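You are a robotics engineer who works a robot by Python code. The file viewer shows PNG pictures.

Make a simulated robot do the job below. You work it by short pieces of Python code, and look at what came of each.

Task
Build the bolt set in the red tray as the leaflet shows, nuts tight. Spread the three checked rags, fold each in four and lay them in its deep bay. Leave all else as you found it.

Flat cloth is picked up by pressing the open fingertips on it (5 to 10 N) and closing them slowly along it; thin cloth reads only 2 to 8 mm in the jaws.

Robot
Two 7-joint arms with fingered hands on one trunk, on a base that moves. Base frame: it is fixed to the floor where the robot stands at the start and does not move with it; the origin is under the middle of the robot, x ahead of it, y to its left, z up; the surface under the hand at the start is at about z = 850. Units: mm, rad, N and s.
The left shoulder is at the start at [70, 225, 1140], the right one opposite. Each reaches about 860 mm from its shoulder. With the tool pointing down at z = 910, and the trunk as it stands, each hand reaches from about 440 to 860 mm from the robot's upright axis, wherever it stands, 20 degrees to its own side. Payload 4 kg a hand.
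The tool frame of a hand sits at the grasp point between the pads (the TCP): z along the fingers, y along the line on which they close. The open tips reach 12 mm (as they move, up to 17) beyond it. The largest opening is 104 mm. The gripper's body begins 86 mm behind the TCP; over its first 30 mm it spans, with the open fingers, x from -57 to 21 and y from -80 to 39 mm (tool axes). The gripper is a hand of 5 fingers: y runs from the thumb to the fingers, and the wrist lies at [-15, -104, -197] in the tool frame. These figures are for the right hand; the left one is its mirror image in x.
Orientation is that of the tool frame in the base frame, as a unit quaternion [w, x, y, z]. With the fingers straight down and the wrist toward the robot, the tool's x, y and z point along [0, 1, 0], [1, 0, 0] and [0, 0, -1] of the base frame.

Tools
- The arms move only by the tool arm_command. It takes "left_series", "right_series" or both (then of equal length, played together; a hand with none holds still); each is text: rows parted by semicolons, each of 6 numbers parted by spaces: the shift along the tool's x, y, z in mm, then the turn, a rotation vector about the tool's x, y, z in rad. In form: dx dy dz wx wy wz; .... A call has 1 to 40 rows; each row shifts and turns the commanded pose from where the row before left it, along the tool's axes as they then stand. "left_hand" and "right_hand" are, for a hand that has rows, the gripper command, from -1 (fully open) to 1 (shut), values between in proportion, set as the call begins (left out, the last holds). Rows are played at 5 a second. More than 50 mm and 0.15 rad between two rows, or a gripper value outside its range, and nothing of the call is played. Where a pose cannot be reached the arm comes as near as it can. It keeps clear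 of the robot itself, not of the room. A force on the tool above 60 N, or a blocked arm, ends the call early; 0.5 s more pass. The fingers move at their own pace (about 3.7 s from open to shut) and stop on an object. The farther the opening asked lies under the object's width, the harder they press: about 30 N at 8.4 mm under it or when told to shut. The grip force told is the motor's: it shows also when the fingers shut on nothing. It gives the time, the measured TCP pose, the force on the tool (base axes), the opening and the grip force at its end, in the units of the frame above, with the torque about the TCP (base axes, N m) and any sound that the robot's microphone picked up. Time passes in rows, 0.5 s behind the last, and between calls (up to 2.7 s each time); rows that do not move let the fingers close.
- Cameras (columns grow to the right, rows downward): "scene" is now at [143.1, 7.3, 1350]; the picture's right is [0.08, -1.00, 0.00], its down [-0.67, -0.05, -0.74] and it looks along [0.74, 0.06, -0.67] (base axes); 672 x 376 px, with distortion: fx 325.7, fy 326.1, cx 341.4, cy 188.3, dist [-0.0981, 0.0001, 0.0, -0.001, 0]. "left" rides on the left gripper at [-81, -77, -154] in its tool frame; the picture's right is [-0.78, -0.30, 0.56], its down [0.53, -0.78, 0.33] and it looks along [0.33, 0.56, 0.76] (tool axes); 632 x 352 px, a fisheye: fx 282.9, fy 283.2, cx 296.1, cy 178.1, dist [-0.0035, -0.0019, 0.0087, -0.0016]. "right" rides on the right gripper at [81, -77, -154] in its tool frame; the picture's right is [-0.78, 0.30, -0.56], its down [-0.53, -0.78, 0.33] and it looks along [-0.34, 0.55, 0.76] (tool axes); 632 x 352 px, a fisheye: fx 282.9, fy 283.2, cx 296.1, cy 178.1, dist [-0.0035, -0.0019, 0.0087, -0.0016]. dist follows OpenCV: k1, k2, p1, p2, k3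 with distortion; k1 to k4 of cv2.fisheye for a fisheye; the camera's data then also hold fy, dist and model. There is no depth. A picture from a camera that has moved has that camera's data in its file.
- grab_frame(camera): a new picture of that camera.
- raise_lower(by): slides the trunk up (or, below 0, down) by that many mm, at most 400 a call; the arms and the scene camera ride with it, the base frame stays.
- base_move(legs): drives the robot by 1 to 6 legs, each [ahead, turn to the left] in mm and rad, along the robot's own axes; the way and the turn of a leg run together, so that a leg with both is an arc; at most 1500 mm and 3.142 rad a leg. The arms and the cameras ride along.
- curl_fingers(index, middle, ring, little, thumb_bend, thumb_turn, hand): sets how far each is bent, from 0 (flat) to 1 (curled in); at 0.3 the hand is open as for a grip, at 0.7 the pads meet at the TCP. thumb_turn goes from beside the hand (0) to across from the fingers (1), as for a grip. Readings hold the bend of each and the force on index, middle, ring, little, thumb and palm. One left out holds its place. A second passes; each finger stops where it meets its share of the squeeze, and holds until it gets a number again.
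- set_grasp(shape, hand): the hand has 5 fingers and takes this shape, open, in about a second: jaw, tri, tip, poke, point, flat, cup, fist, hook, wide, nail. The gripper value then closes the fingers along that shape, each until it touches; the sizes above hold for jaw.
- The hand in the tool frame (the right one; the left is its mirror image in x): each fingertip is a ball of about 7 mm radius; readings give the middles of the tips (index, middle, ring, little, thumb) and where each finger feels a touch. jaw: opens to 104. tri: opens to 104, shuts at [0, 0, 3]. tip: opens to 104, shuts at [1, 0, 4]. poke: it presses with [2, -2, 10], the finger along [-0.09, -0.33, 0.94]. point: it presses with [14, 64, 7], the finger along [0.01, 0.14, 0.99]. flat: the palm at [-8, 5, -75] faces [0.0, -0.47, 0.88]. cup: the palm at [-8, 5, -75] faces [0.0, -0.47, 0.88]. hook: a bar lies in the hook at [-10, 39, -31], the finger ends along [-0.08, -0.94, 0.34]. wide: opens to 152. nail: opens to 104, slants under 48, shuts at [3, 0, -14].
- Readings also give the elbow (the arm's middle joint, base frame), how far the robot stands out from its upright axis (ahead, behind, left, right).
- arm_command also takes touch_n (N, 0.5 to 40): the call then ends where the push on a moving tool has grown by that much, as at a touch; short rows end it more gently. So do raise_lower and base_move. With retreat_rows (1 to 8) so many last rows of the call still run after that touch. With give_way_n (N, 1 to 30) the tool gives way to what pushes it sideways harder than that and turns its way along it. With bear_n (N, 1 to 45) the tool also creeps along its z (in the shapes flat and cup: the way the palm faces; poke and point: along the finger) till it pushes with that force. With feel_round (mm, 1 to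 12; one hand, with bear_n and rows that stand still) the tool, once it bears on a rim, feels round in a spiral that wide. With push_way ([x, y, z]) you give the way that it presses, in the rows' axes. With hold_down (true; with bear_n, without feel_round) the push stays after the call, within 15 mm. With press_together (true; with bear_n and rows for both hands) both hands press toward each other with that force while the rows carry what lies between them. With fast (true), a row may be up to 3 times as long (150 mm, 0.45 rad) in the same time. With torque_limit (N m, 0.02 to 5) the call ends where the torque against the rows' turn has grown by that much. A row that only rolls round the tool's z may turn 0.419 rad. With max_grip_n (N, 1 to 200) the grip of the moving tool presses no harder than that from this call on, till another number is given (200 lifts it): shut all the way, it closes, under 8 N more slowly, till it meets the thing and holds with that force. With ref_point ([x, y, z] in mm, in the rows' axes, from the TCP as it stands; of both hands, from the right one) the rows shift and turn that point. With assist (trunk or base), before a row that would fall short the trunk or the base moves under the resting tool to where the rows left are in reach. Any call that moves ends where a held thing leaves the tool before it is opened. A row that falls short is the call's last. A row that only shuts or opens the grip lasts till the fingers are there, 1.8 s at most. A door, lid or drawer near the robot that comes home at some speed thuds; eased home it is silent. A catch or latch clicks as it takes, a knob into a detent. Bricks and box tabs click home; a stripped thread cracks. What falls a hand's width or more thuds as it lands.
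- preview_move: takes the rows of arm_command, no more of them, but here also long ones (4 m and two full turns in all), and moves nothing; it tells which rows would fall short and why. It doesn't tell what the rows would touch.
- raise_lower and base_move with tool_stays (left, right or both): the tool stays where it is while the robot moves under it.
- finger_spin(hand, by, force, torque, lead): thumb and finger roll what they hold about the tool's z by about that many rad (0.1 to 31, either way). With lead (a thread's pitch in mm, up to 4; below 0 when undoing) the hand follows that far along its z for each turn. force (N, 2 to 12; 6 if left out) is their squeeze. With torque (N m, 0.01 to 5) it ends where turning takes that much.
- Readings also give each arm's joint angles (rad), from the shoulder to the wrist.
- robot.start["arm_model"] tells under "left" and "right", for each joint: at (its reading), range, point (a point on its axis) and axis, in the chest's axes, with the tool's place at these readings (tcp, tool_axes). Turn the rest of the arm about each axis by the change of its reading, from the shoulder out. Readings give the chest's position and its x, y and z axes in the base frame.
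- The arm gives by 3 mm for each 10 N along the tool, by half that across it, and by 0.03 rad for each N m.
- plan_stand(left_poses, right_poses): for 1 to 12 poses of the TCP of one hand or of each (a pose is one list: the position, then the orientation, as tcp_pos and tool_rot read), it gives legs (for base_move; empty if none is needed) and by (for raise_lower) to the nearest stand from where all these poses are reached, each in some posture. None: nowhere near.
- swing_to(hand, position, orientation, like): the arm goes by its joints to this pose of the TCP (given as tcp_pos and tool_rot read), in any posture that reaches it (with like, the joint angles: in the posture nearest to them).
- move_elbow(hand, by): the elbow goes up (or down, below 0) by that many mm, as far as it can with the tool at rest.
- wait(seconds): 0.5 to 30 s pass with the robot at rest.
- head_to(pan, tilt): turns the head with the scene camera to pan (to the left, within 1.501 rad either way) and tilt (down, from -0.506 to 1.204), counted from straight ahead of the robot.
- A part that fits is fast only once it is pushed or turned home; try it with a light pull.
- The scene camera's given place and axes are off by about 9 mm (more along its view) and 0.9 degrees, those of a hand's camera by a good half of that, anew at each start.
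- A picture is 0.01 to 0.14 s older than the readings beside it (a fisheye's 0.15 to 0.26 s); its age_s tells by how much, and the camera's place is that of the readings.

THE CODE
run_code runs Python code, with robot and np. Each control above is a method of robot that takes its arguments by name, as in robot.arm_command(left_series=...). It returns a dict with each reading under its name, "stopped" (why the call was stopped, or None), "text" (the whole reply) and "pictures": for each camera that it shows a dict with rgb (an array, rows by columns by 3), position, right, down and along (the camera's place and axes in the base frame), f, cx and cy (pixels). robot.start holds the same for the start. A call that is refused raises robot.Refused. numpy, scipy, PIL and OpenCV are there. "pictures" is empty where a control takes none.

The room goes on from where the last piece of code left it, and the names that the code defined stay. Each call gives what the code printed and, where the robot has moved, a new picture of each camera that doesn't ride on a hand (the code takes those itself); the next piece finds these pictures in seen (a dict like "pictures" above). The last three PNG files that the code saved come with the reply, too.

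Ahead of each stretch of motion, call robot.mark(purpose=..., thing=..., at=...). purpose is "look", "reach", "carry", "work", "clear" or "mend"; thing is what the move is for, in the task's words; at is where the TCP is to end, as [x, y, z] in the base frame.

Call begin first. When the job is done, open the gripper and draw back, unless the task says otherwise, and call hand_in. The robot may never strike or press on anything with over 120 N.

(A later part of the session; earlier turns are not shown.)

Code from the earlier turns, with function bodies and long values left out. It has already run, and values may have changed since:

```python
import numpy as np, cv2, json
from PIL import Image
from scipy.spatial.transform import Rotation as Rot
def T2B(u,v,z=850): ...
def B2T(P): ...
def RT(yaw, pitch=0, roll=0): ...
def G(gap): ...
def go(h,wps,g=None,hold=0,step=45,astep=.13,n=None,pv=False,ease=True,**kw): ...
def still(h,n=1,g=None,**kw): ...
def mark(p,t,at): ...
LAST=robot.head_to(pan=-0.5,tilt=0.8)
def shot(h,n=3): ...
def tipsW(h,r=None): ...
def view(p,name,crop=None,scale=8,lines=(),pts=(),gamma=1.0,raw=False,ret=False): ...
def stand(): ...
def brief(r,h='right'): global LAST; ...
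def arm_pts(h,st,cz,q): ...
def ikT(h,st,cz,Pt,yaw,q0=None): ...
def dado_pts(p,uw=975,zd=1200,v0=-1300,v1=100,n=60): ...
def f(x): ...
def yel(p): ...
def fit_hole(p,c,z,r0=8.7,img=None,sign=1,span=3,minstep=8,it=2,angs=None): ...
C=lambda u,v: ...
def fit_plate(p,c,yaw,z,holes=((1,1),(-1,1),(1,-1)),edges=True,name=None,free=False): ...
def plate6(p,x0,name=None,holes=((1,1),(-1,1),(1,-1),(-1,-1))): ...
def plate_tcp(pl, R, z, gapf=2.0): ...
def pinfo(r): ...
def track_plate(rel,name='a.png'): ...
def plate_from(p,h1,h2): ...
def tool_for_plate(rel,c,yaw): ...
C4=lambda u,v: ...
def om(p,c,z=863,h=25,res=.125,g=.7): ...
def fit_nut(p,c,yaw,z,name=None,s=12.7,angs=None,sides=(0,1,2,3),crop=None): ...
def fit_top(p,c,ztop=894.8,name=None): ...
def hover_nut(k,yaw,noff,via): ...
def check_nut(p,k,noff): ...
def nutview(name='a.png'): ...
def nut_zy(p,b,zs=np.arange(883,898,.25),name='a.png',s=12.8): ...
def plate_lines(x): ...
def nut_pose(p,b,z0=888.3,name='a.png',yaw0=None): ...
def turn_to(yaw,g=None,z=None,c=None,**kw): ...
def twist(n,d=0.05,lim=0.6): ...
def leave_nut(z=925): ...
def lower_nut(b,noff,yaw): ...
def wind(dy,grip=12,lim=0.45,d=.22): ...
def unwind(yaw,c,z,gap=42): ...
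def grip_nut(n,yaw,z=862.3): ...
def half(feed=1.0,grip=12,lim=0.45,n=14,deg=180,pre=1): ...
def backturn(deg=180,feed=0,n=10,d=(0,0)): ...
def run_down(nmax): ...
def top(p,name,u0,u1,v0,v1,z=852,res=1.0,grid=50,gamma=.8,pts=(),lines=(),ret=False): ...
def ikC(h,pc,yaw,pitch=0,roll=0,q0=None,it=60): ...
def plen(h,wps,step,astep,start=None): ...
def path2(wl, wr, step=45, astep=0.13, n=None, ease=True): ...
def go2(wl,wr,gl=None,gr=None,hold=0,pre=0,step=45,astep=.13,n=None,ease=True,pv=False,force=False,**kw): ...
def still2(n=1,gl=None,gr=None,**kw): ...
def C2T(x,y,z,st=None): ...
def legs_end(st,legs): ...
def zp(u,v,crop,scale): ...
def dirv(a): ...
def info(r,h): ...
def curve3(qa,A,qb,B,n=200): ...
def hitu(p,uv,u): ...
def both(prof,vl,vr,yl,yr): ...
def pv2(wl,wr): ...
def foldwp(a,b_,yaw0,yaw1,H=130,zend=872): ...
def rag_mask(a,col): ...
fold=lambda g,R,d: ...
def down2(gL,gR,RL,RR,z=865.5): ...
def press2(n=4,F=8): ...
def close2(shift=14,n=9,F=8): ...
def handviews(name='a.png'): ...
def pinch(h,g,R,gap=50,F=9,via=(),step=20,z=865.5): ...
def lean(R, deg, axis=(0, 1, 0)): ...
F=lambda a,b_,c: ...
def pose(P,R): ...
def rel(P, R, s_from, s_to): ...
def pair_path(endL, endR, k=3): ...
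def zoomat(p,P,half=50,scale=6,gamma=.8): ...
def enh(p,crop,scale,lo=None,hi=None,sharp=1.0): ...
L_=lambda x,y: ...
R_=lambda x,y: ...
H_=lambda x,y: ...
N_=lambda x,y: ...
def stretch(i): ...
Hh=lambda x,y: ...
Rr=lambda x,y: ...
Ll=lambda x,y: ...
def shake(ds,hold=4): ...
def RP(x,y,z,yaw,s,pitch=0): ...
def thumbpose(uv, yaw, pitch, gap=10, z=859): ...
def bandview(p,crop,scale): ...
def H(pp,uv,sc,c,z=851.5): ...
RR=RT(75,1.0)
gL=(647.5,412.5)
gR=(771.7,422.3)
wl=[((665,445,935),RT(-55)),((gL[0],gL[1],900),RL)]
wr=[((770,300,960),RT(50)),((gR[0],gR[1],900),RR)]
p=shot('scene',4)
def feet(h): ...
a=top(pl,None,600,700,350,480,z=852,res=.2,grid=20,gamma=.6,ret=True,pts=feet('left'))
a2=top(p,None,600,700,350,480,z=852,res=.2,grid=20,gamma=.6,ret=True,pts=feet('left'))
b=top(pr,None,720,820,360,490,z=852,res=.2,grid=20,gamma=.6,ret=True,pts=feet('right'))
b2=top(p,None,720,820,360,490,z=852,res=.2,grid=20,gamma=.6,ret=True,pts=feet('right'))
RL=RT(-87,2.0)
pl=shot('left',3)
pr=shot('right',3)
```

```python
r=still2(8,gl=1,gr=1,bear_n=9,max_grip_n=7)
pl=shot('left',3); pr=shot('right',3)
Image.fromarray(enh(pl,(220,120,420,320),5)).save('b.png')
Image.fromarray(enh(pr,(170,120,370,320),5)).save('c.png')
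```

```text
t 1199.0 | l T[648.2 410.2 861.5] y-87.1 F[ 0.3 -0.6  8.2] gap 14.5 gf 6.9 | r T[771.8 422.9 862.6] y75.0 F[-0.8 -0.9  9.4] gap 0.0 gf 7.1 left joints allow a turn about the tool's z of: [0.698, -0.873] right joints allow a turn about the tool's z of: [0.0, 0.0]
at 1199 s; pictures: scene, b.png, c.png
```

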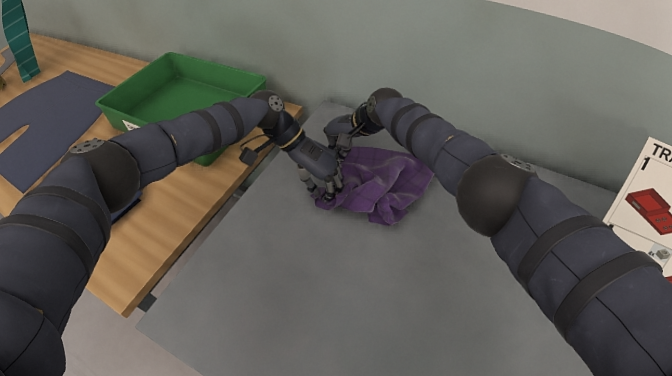

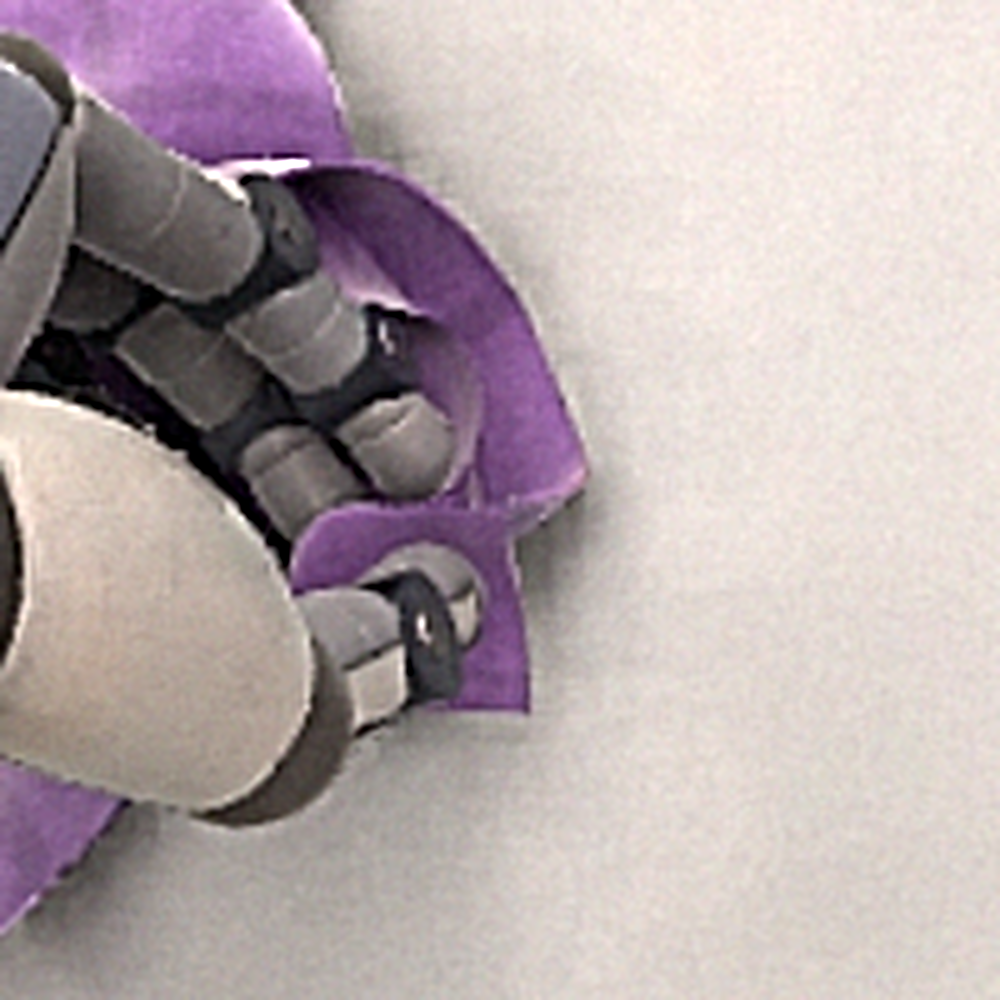

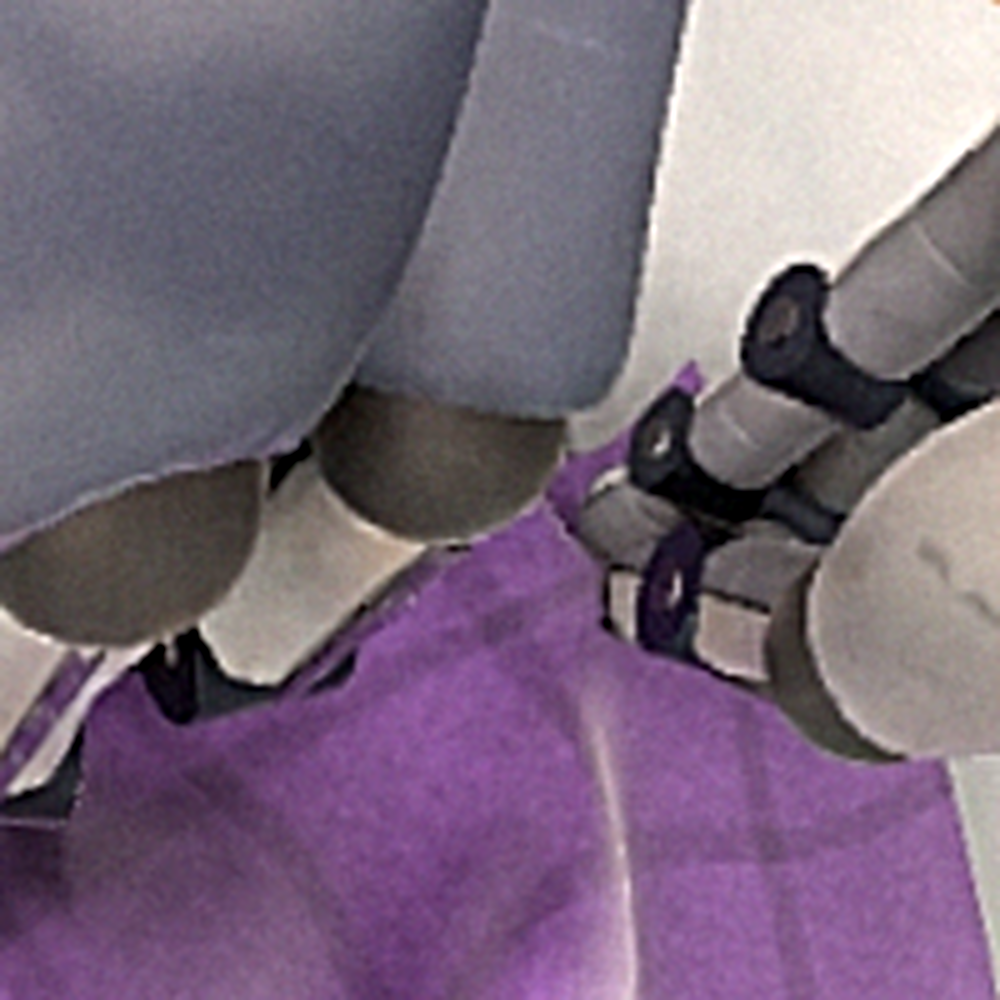

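```python
r=go2([((648,410,893),RT(-85,1))],[((770,420,893),RT(74,1))],gl=1,gr=1,pre=3,hold=1,n=3,max_grip_n=20)
pl=shot('left',3); pr=shot('right',3)
Image.fromarray(enh(pl,(220,100,440,320),5)).save('b.png')
Image.fromarray(enh(pr,(170,120,370,320),5)).save('c.png')
```

```text
t 1200.8 | l T[649.1 412.7 889.1] y-84.9 F[-0.9  0.2  0.6] gap 6.3 gf 20.3 | r T[770.2 419.2 887.4] y74.0 F[ 0.5  1.5 -0.4] gap 0.0 gf 6.0 left joints allow a turn about the tool's z of: [0.873, -0.873] right joints allow a turn about the tool's z of: [0.0, 0.0]
at 1201 s; pictures: scene, b.png, c.png
```

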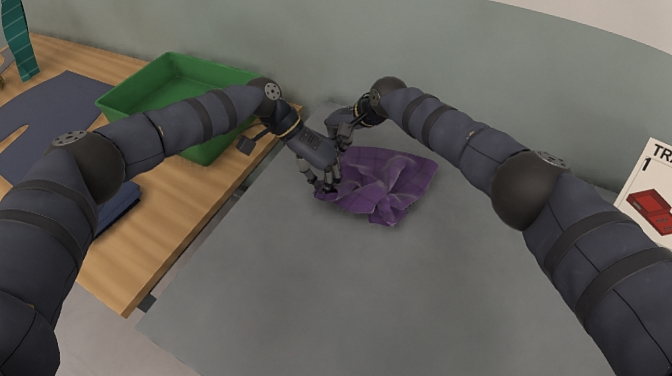

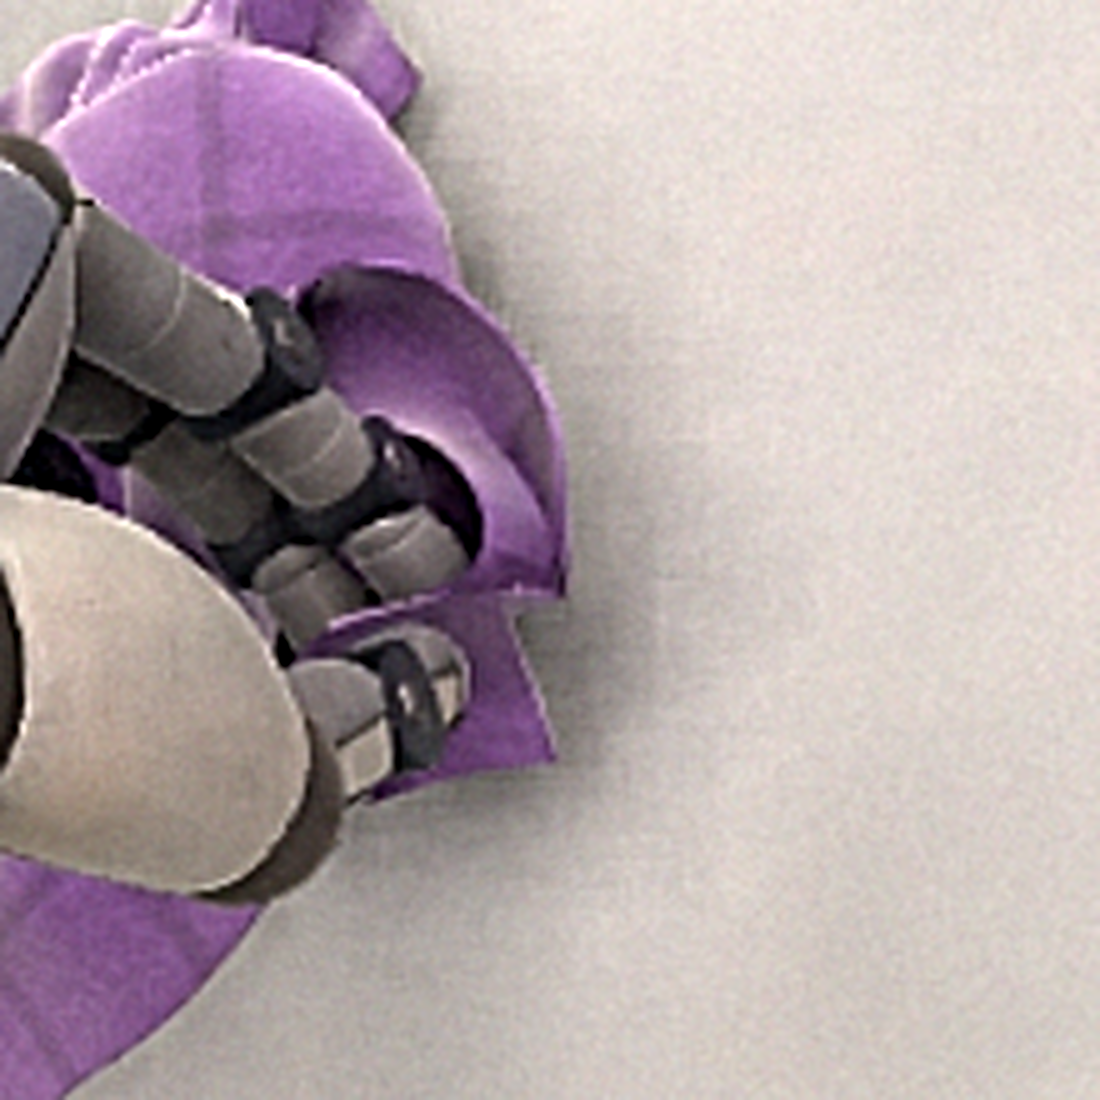

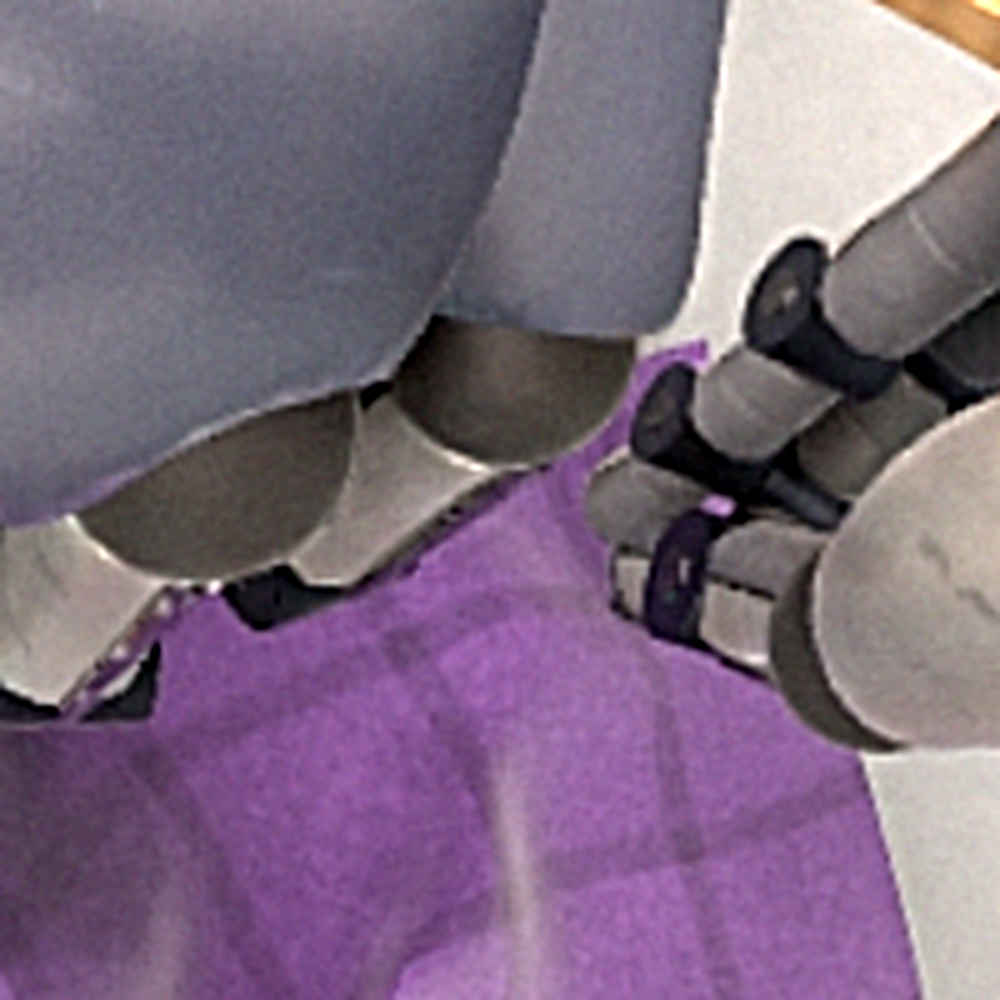

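```python
mark('mend','purple checked rag',(768,418,900))
r=go2([((612,418,905),RT(-85,1))],[((768,416,900),RT(74,1))],gl=1,gr=G(50),n=4,hold=4,max_grip_n=20)
pr=shot('right',4); p=shot('scene',4)
Image.fromarray(enh(pr,(170,120,370,320),5)).save('c.png')
b=top(pr,None,680,860,320,490,z=852,res=.25,grid=20,gamma=.6,ret=True,pts=feet('right'))
b2=top(p,None,680,860,320,490,z=852,res=.25,grid=20,gamma=.6,ret=True,pts=feet('right'))
Image.fromarray(np.hstack([b,b2])).save('a.png')
print(LAST['right_joint angles'],LAST['right_fingertips'])
```

```text
t 1202.7 | l T[611.7 417.4 904.1] y-84.9 F[-1.5 -0.4  0.9] gap 6.0 gf 20.1 | r T[768.6 416.4 900.1] y74.0 F[-0.4  2.1  0.2] gap 50.0 gf 0.0 left joints allow a turn about the tool's z of: [1.92, -0.873] right joints allow a turn about the tool's z of: [1.396, -0.175]
[1.229, -0.007, -1.41, 0.66, 1.464, -0.764, -0.377] [[6.1, 32.0, 3.7], [-11.3, 31.8, 4.0], [-28.4, 33.5, -0.3], [-42.1, 35.7, -12.8], [0.2, -33.2, 2.8]]
at 1203 s; pictures: scene, c.png, a.png
```

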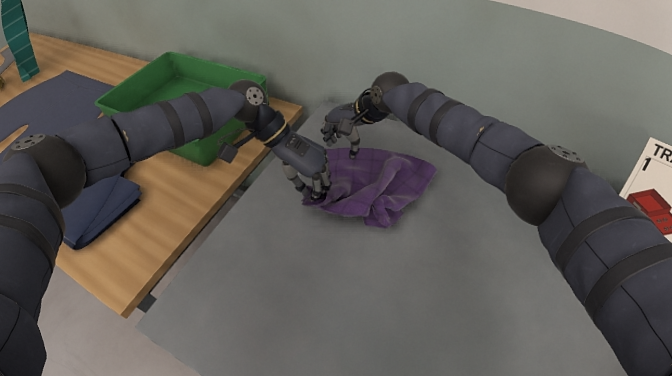

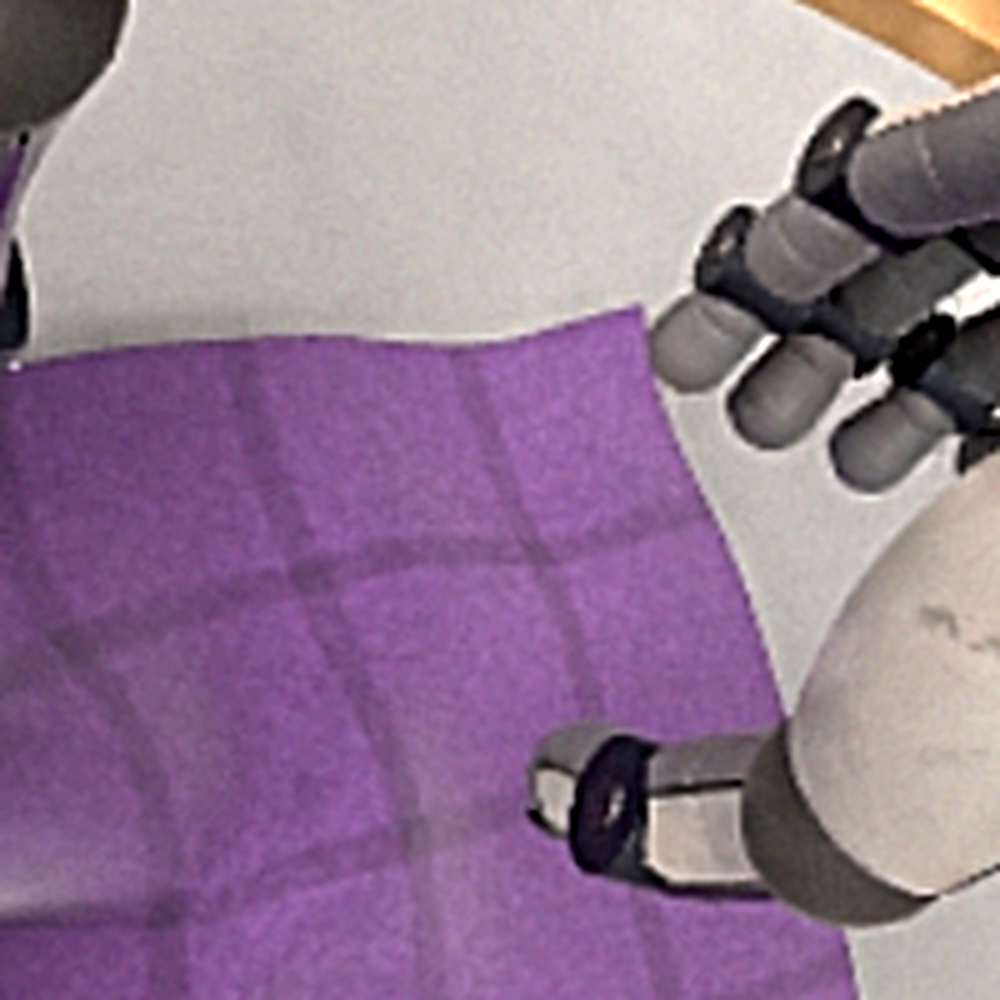

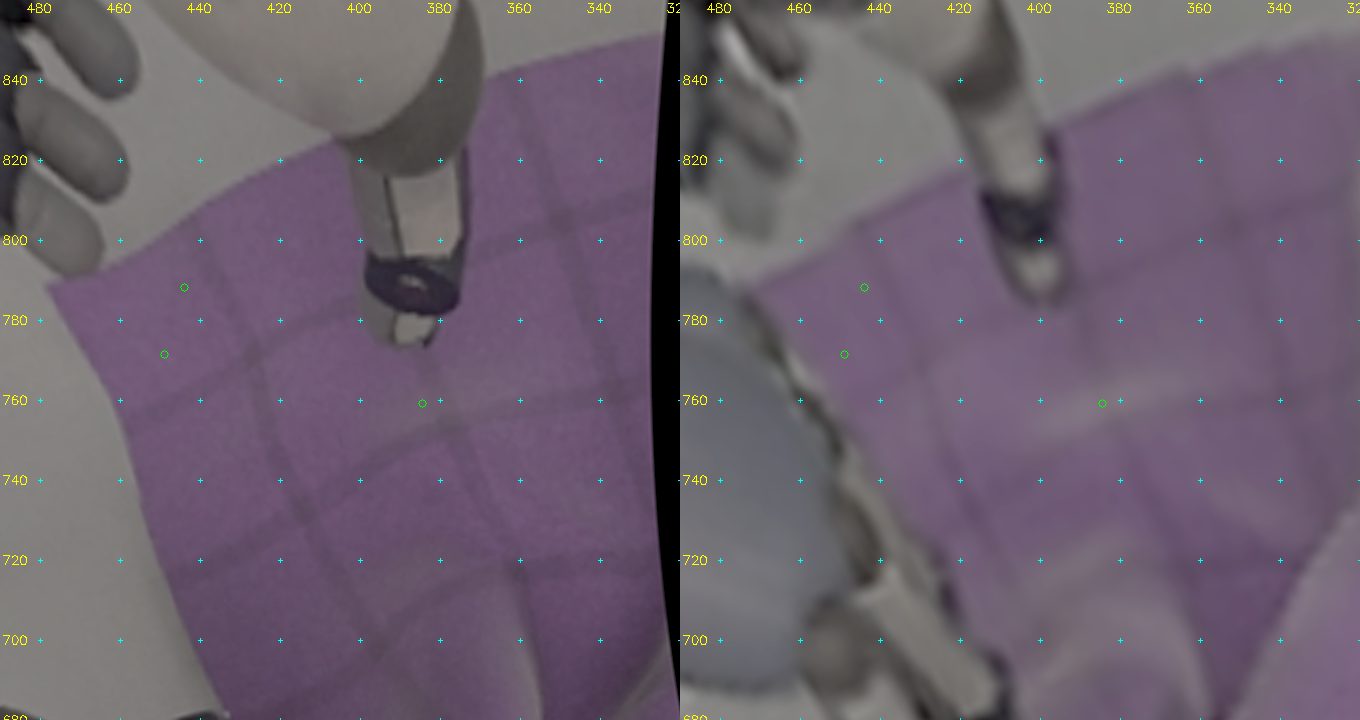

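```python
RR=RT(70,1.0)
d=np.array([np.cos(np.radians(70)),np.sin(np.radians(70))]); xx=np.array([-d[1],d[0]])
gR=np.array([789,476])-59*d+2.5*xx; print(gR)
mark('mend','purple checked rag',(gR[0],gR[1],862))
r=go('right',[((gR[0],gR[1],885),RR),((gR[0],gR[1],865.5),RR)],g=G(50),step=16)
r=still('right',5,bear_n=9)
print(np.round([B2T(x) for x in tipsW('right')],1).tolist())
pr0=shot('right',2)
r=still('right',5,g=G(20),bear_n=9,max_grip_n=7)
print(np.round([B2T(x) for x in tipsW('right')],1).tolist())
pr=shot('right',3)
Image.fromarray(np.hstack([enh(pr0,(200,150,370,320),4),enh(pr,(200,150,370,320),4)])).save('c.png')
```

```text
[766.47 421.41]
t 1203.9 | r T[765.9 422.1 864.9] y69.9 F[-0.2  2.1  1.3] gap 50.0 gf 0.1 right joints allow a turn about the tool's z of: [0.0, 0.0]
t 1205.5 | r T[766.2 422.6 862.5] y69.7 F[0.3 1.7 8. ] gap 51.0 gf 0.0 right joints allow a turn about the tool's z of: [0.0, 0.0]
[[771.6, 454.8, 859.4], [787.8, 448.6, 859.1], [804.4, 444.2, 863.5], [817.9, 441.3, 876.0], [754.5, 390.4, 860.0]]
t 1207.6 | r T[766.  423.9 862.1] y69.7 F[-0.1  3.2  9. ] gap 14.8 gf 0.8 right joints allow a turn about the tool's z of: [0.0, 0.0]
[[763.8, 437.9, 859.2], [780.0, 431.0, 858.5], [795.0, 421.6, 861.4], [809.3, 418.1, 875.0], [761.7, 412.0, 859.6]]
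at 1208 s; pictures: scene, c.png
```

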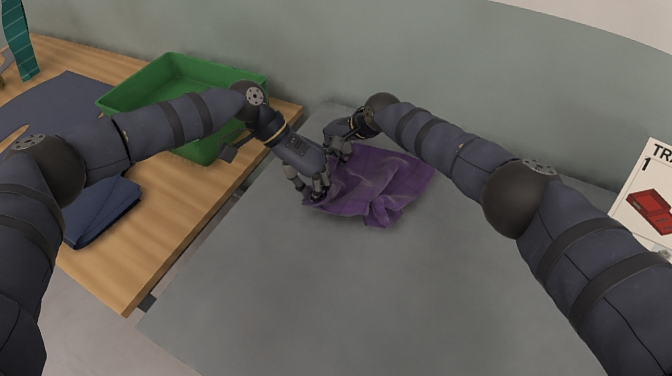

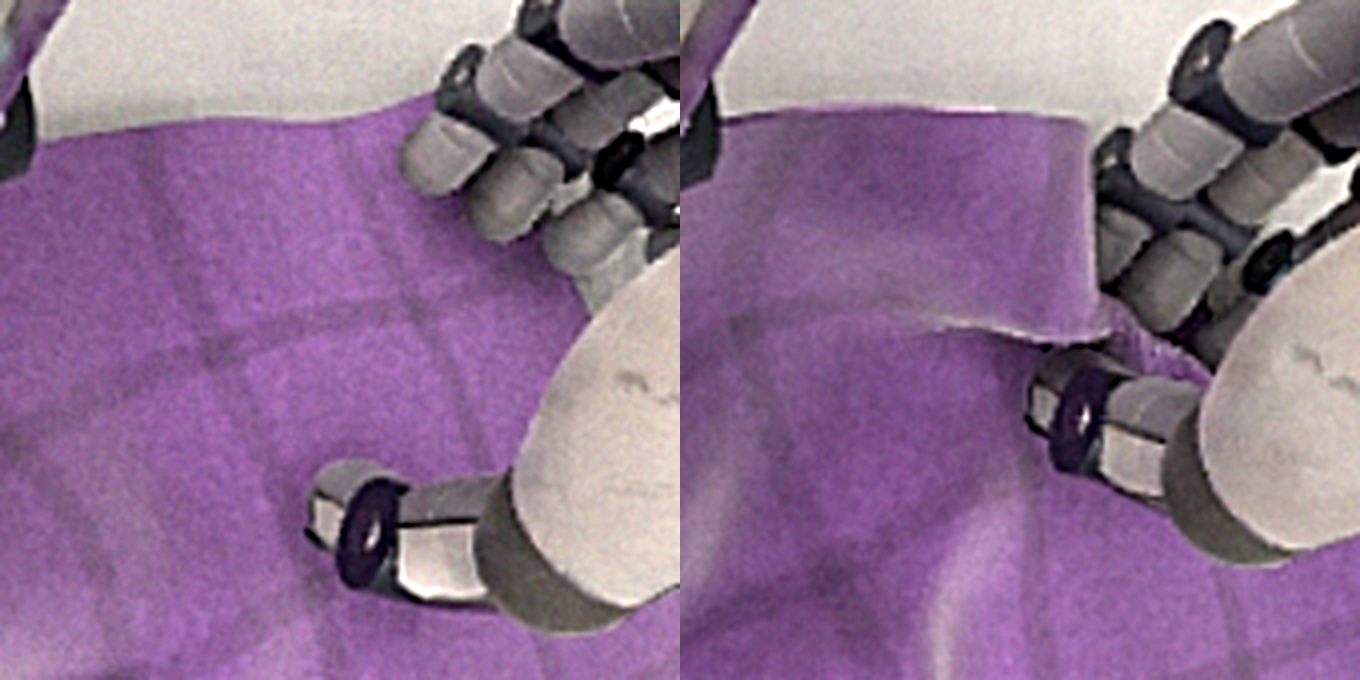

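```python
r=still('right',4,g=1,bear_n=8,max_grip_n=7)
mark('work','purple checked rag',(755,405,930))
r=go2([((608,420,935),RT(-83,1))],[((755,408,925),RT(66,1))],gl=1,gr=1,pre=2,hold=1,n=4,max_grip_n=20)
pr=shot('right',3); p=shot('scene',3)
Image.fromarray(enh(pr,(100,100,400,330),4)).save('c.png')
Image.fromarray(enh(p,(270,100,460,240),6)).save('a.png')
```

```text
t 1208.9 | r T[766.3 424.  861.4] y69.7 F[-0.2  2.1  8.8] gap 10.9 gf 6.7 right joints allow a turn about the tool's z of: [0.0, 0.0]
t 1210.8 | l T[609.2 420.2 935. ] y-83.4 F[-1.4 -0.2  1.8] gap 6.0 gf 19.9 | r T[754.8 406.3 920.6] y66.0 F[ 0.4  2.3 -0.9] gap 1.2 gf 19.7 left joints allow a turn about the tool's z of: [1.92, -3.491] right joints allow a turn about the tool's z of: [1.396, -0.524]
at 1211 s; pictures: scene, c.png, a.png
```

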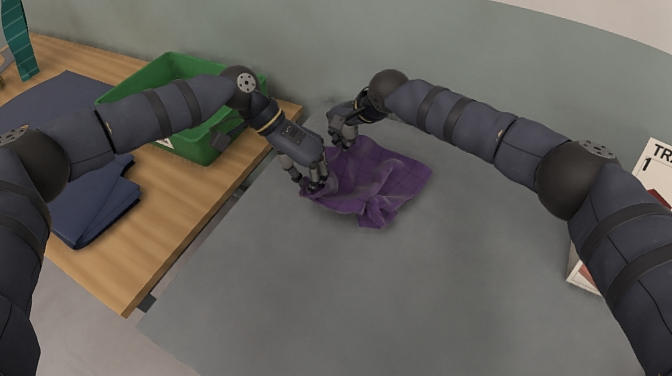

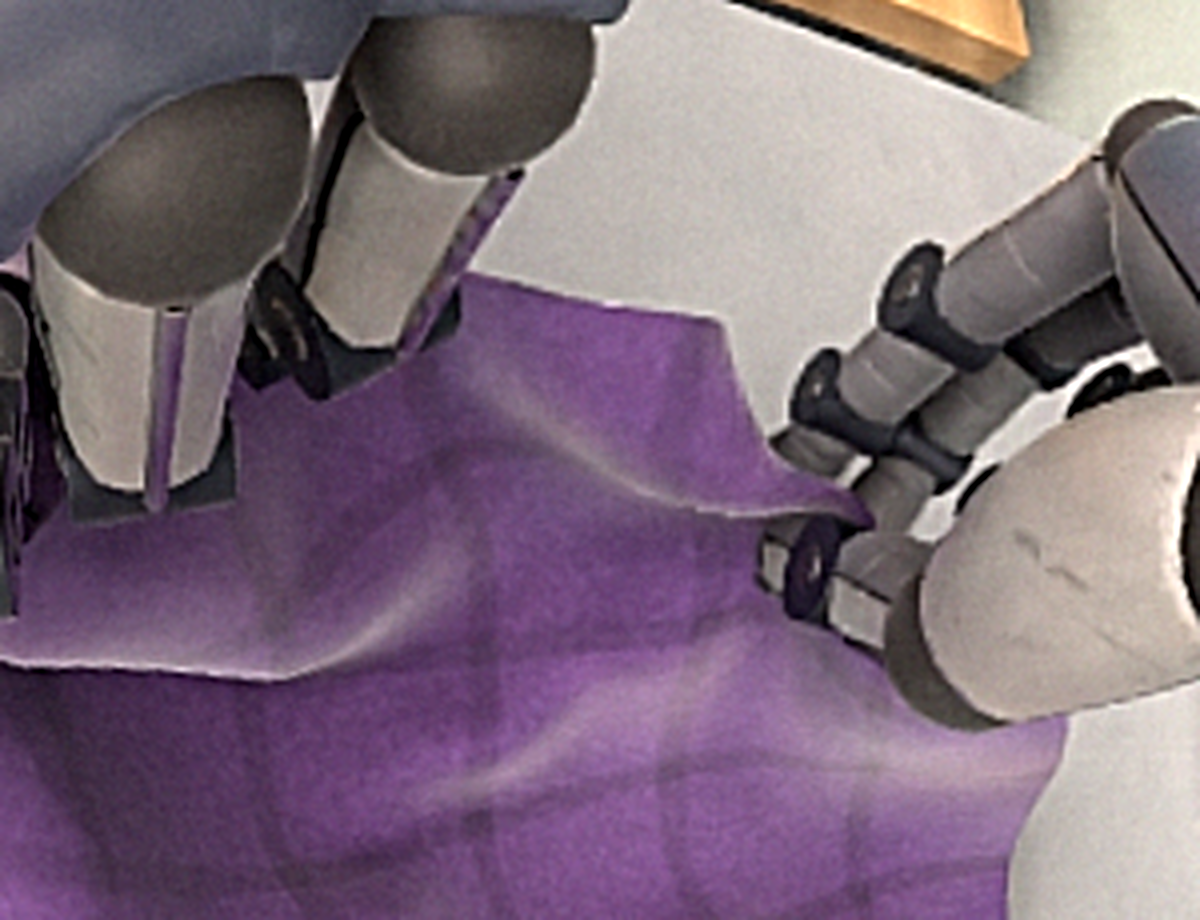

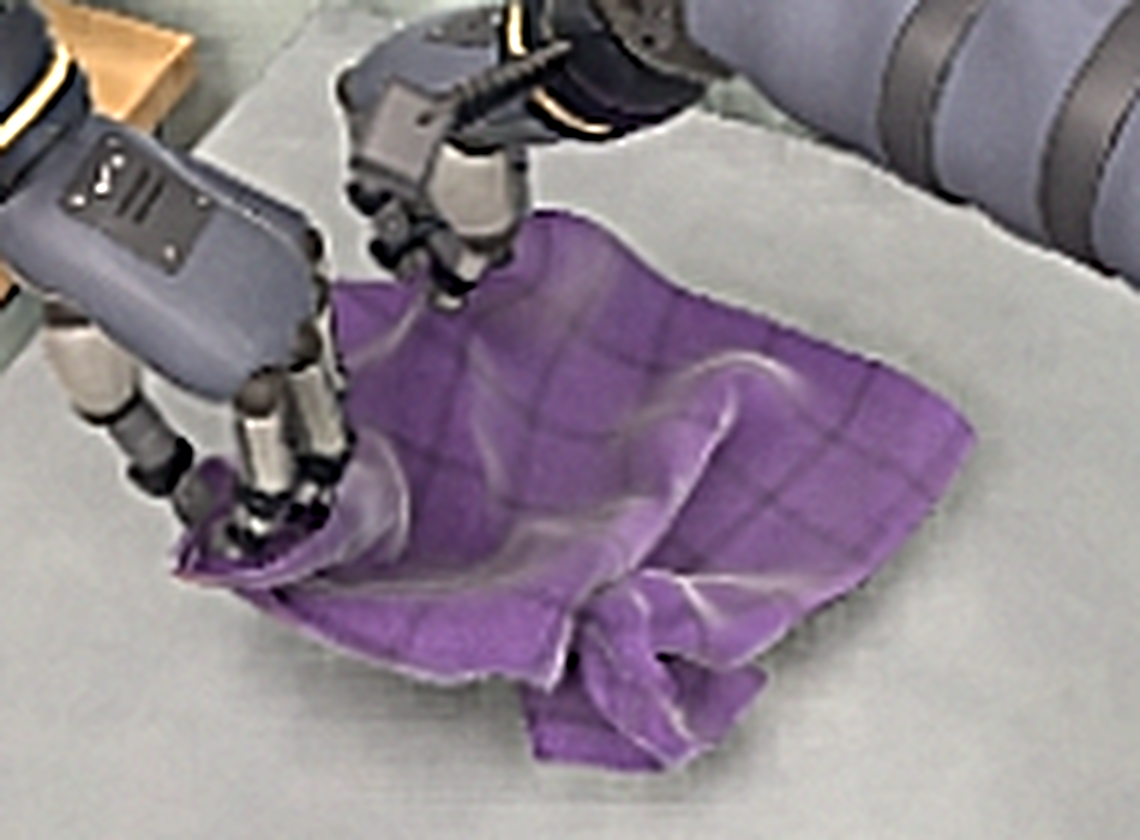

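```python
st=np.array(stand())
eL=RP(480,110,1235,-40,st); eR=RP(480,-110,1235,-10,st); print(eL[0],eR[0])
wl=[((595,420,1010),RT(-62)),((575,402,1125),RT(-38)),eL]; wr=[((722,320,1010),RT(45)),((670,235,1125),RT(25)),eR]
mark('work','purple checked rag',tuple(eR[0]))
r=go2(wl,wr,step=32,hold=3)
pr=shot('right',3); pl=shot('left',3); p=shot('scene',3)
Image.fromarray(np.vstack([view(pl,None,(0,0,632,352),1.5,gamma=.7,ret=True),view(pr,None,(0,0,632,352),1.5,gamma=.7,ret=True)])).save('c.png')
Image.fromarray(enh(p,(200,0,540,260),3.5)).save('a.png')
```

```text
[ 561.3   384.71 1235.  ] [ 639.14  178.94 1235.  ]
t 1214.7 | l T[ 561.4  384.5 1234.8] y-19.1 F[-1.1 -0.5  0.7] gap 5.8 gf 20.1 | r T[ 640.4  177.7 1234.3] y10.8 F[-0.8  2.8 -0.4] gap 0.3 gf 20.3 left joints allow a turn about the tool's z of: [2.967, -2.967] right joints allow a turn about the tool's z of: [2.094, -3.84]
at 1215 s; pictures: scene, c.png, a.png
```

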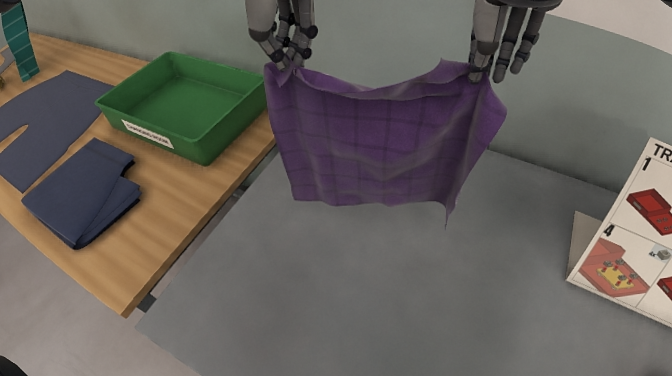

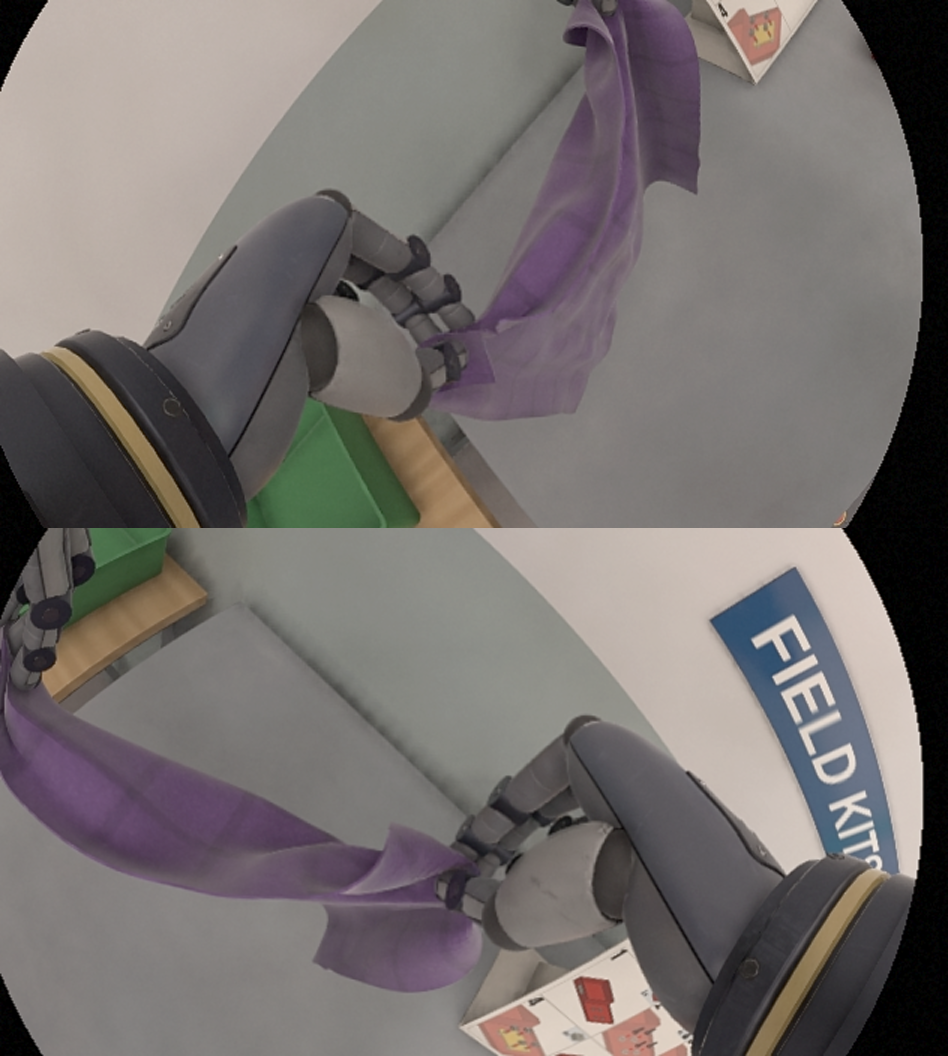

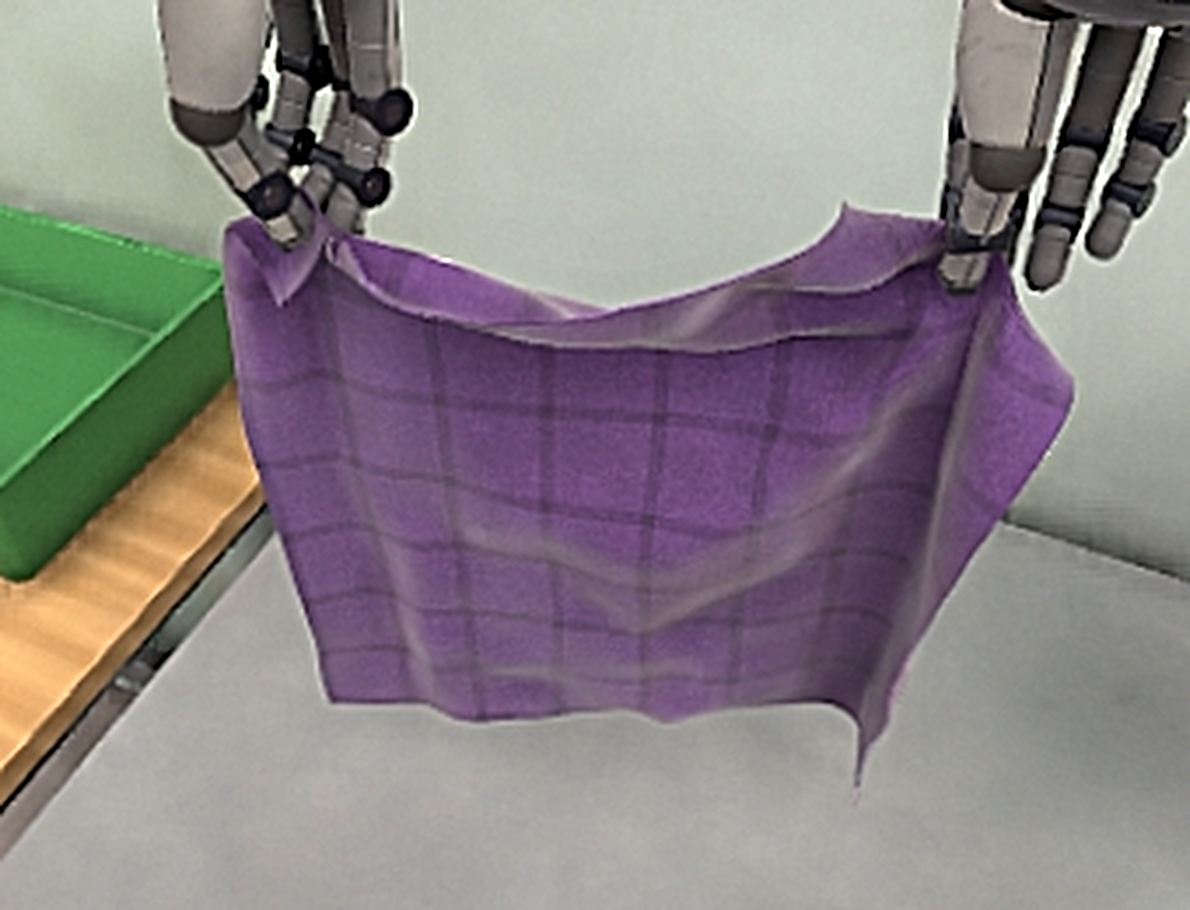

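```python
st=np.array(stand()); legs=[[-228,-st[2]]]; s_=legs_end(st,legs); print(s_)
mark('carry','purple checked rag',tuple(RP(480,-110,1235,0,s_)[0]))
r=brief(robot.base_move(legs=legs),'both'); st=np.array(stand()); print(st)
def RW(yaw,pitch):
    ax=T2B(0,1,0)-T2B(0,0,0); return Rot.from_rotvec(-np.radians(pitch)*ax/np.linalg.norm(ax)).as_matrix()@RT(yaw)
VC=st[1]+70
def two(prof,d=245,yl=-35,yr=15,vc=None):
    vc=VC if vc is None else vc
    return [((u,vc+d/2,z),RW(yl,pt)) for u,z,pt in prof],[((u,vc-d/2,z),RW(yr,pt)) for u,z,pt in prof]
for prof in ([(300,1200,-8),(205,1160,-20),(200,1060,-30),(260,965,-30),(400,915,-22),(520,890,-14),(595,874,-8)],):
    print(go2(*two(prof),pv=True))
```

```text
[-72.09  70.81   0.  ]
t 1216.8 | l T[ 410.1  180.7 1233.3] y-39.8 F[-1.2  0.7  0.7] gap 5.8 gf 19.7 | r T[ 410.7  -39.7 1232.7] y-9.9 F[-0.3  1.6  1.6] gap 0.3 gf 20.2
[-70.19  71.23   0.  ]
PV: left hand would fall short: row 7 (row 7: joint 4 at its end (1 is at the shoulder); short by 14.0 mm and 0.017 rad; another posture of the arm reaches the last pose; with assist the robot looks for a place from which the rows are in reach)
False
at 1217 s; pictures: scene
```

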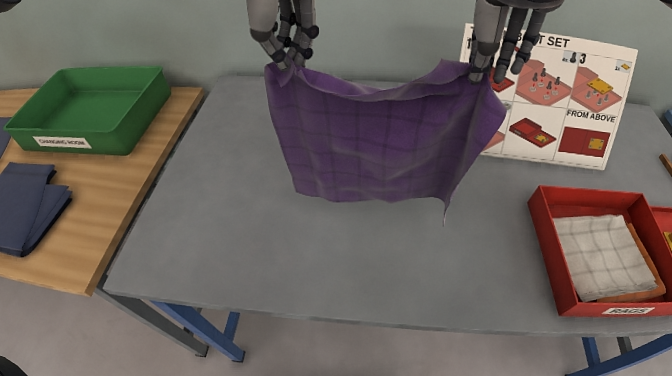

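```python
for prof in ([(300,1205,-12),(208,1175,-25),(203,1060,-38),(260,965,-34),(400,915,-22),(520,890,-14),(595,874,-8)],
             [(300,1205,-14),(210,1175,-30),(205,1060,-40),(260,965,-34),(400,915,-22),(520,890,-14),(595,874,-8)]):
    print(go2(*two(prof),pv=True,step=32))
```

```text
True
True
at 1220 s; pictures: scene
```

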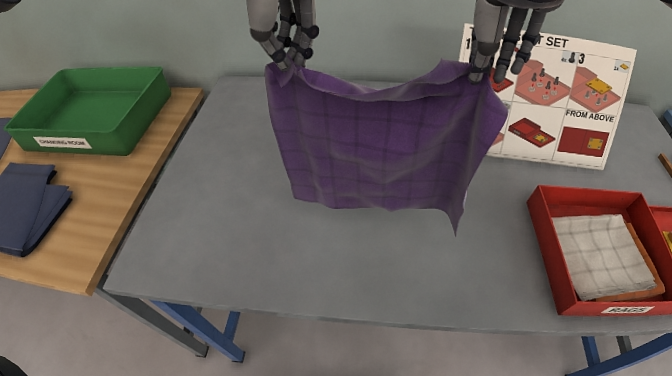

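```python
p1=[(300,1220,-13),(208,1198,-27),(203,1070,-38)]
mark('work','purple checked rag',(203,VC,1070))
r=go2(*two(p1,d=243),step=30,hold=2)
pr=shot('right',3); pl=shot('left',3); p=shot('scene',3)
Image.fromarray(np.vstack([view(pl,None,(0,0,632,352),1.5,gamma=.7,ret=True),view(pr,None,(0,0,632,352),1.5,gamma=.7,ret=True)])).save('c.png')
```

```text
t 1222.9 | l T[ 199.5  261.7 1070.9] y-41.7 F[ 1.4 -0.5  0.3] gap 5.8 gf 19.6 | r T[ 199.2   19.3 1071.3] y18.8 F[-0.9  4.8  0.7] gap 0.3 gf 19.8 left joints allow a turn about the tool's z of: [3.491, -2.793] right joints allow a turn about the tool's z of: [2.269, -4.189]
at 1223 s; pictures: scene, c.png
```

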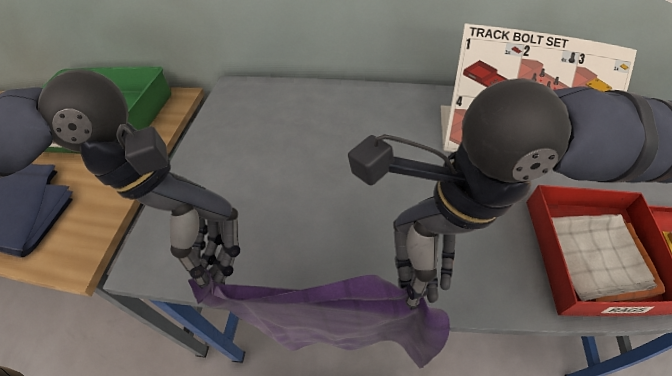

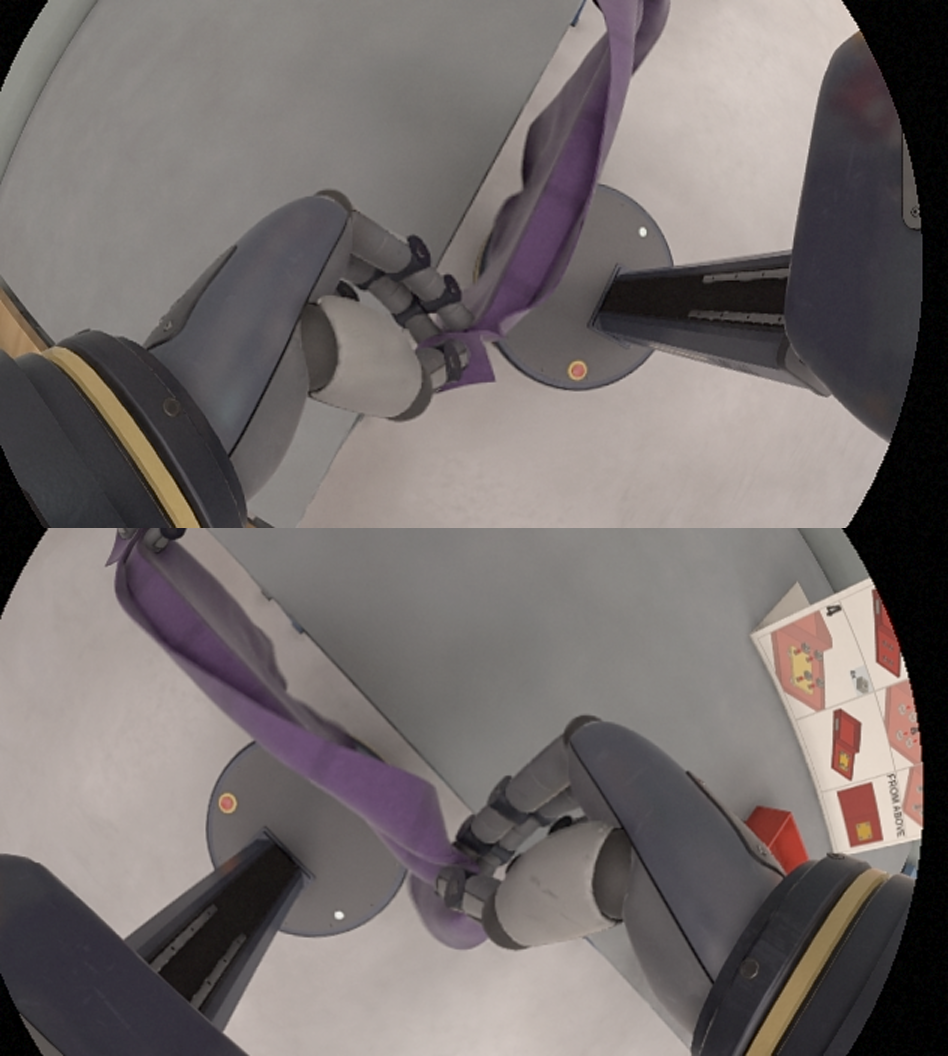

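```python
p2=[(250,985,-35),(310,940,-30),(400,915,-22),(520,892,-14),(585,880,-9)]
mark('work','purple checked rag',(585,VC,880))
r=go2(*two(p2,d=243),step=24)
pr=shot('right',3); pl=shot('left',3); p=shot('scene',3)
Image.fromarray(np.vstack([view(pl,None,(0,0,632,352),1.5,gamma=.7,ret=True),view(pr,None,(0,0,632,352),1.5,gamma=.7,ret=True)])).save('c.png')
top(p,'a.png',210,700,-100,380,z=853,res=.5,gamma=.65)
```

```text
t 1228.5 | l T[587.1 263.8 881.5] y-35.4 F[-0.2 -1.7  1.4] gap 5.6 gf 20.0 | r T[586.   20.4 880.6] y15.3 F[-2.1  3.5  0.7] gap 0.2 gf 20.1 left joints allow a turn about the tool's z of: [0.698, -2.094] right joints allow a turn about the tool's z of: [1.222, -1.047]
at 1229 s; pictures: scene, c.png, a.png
```

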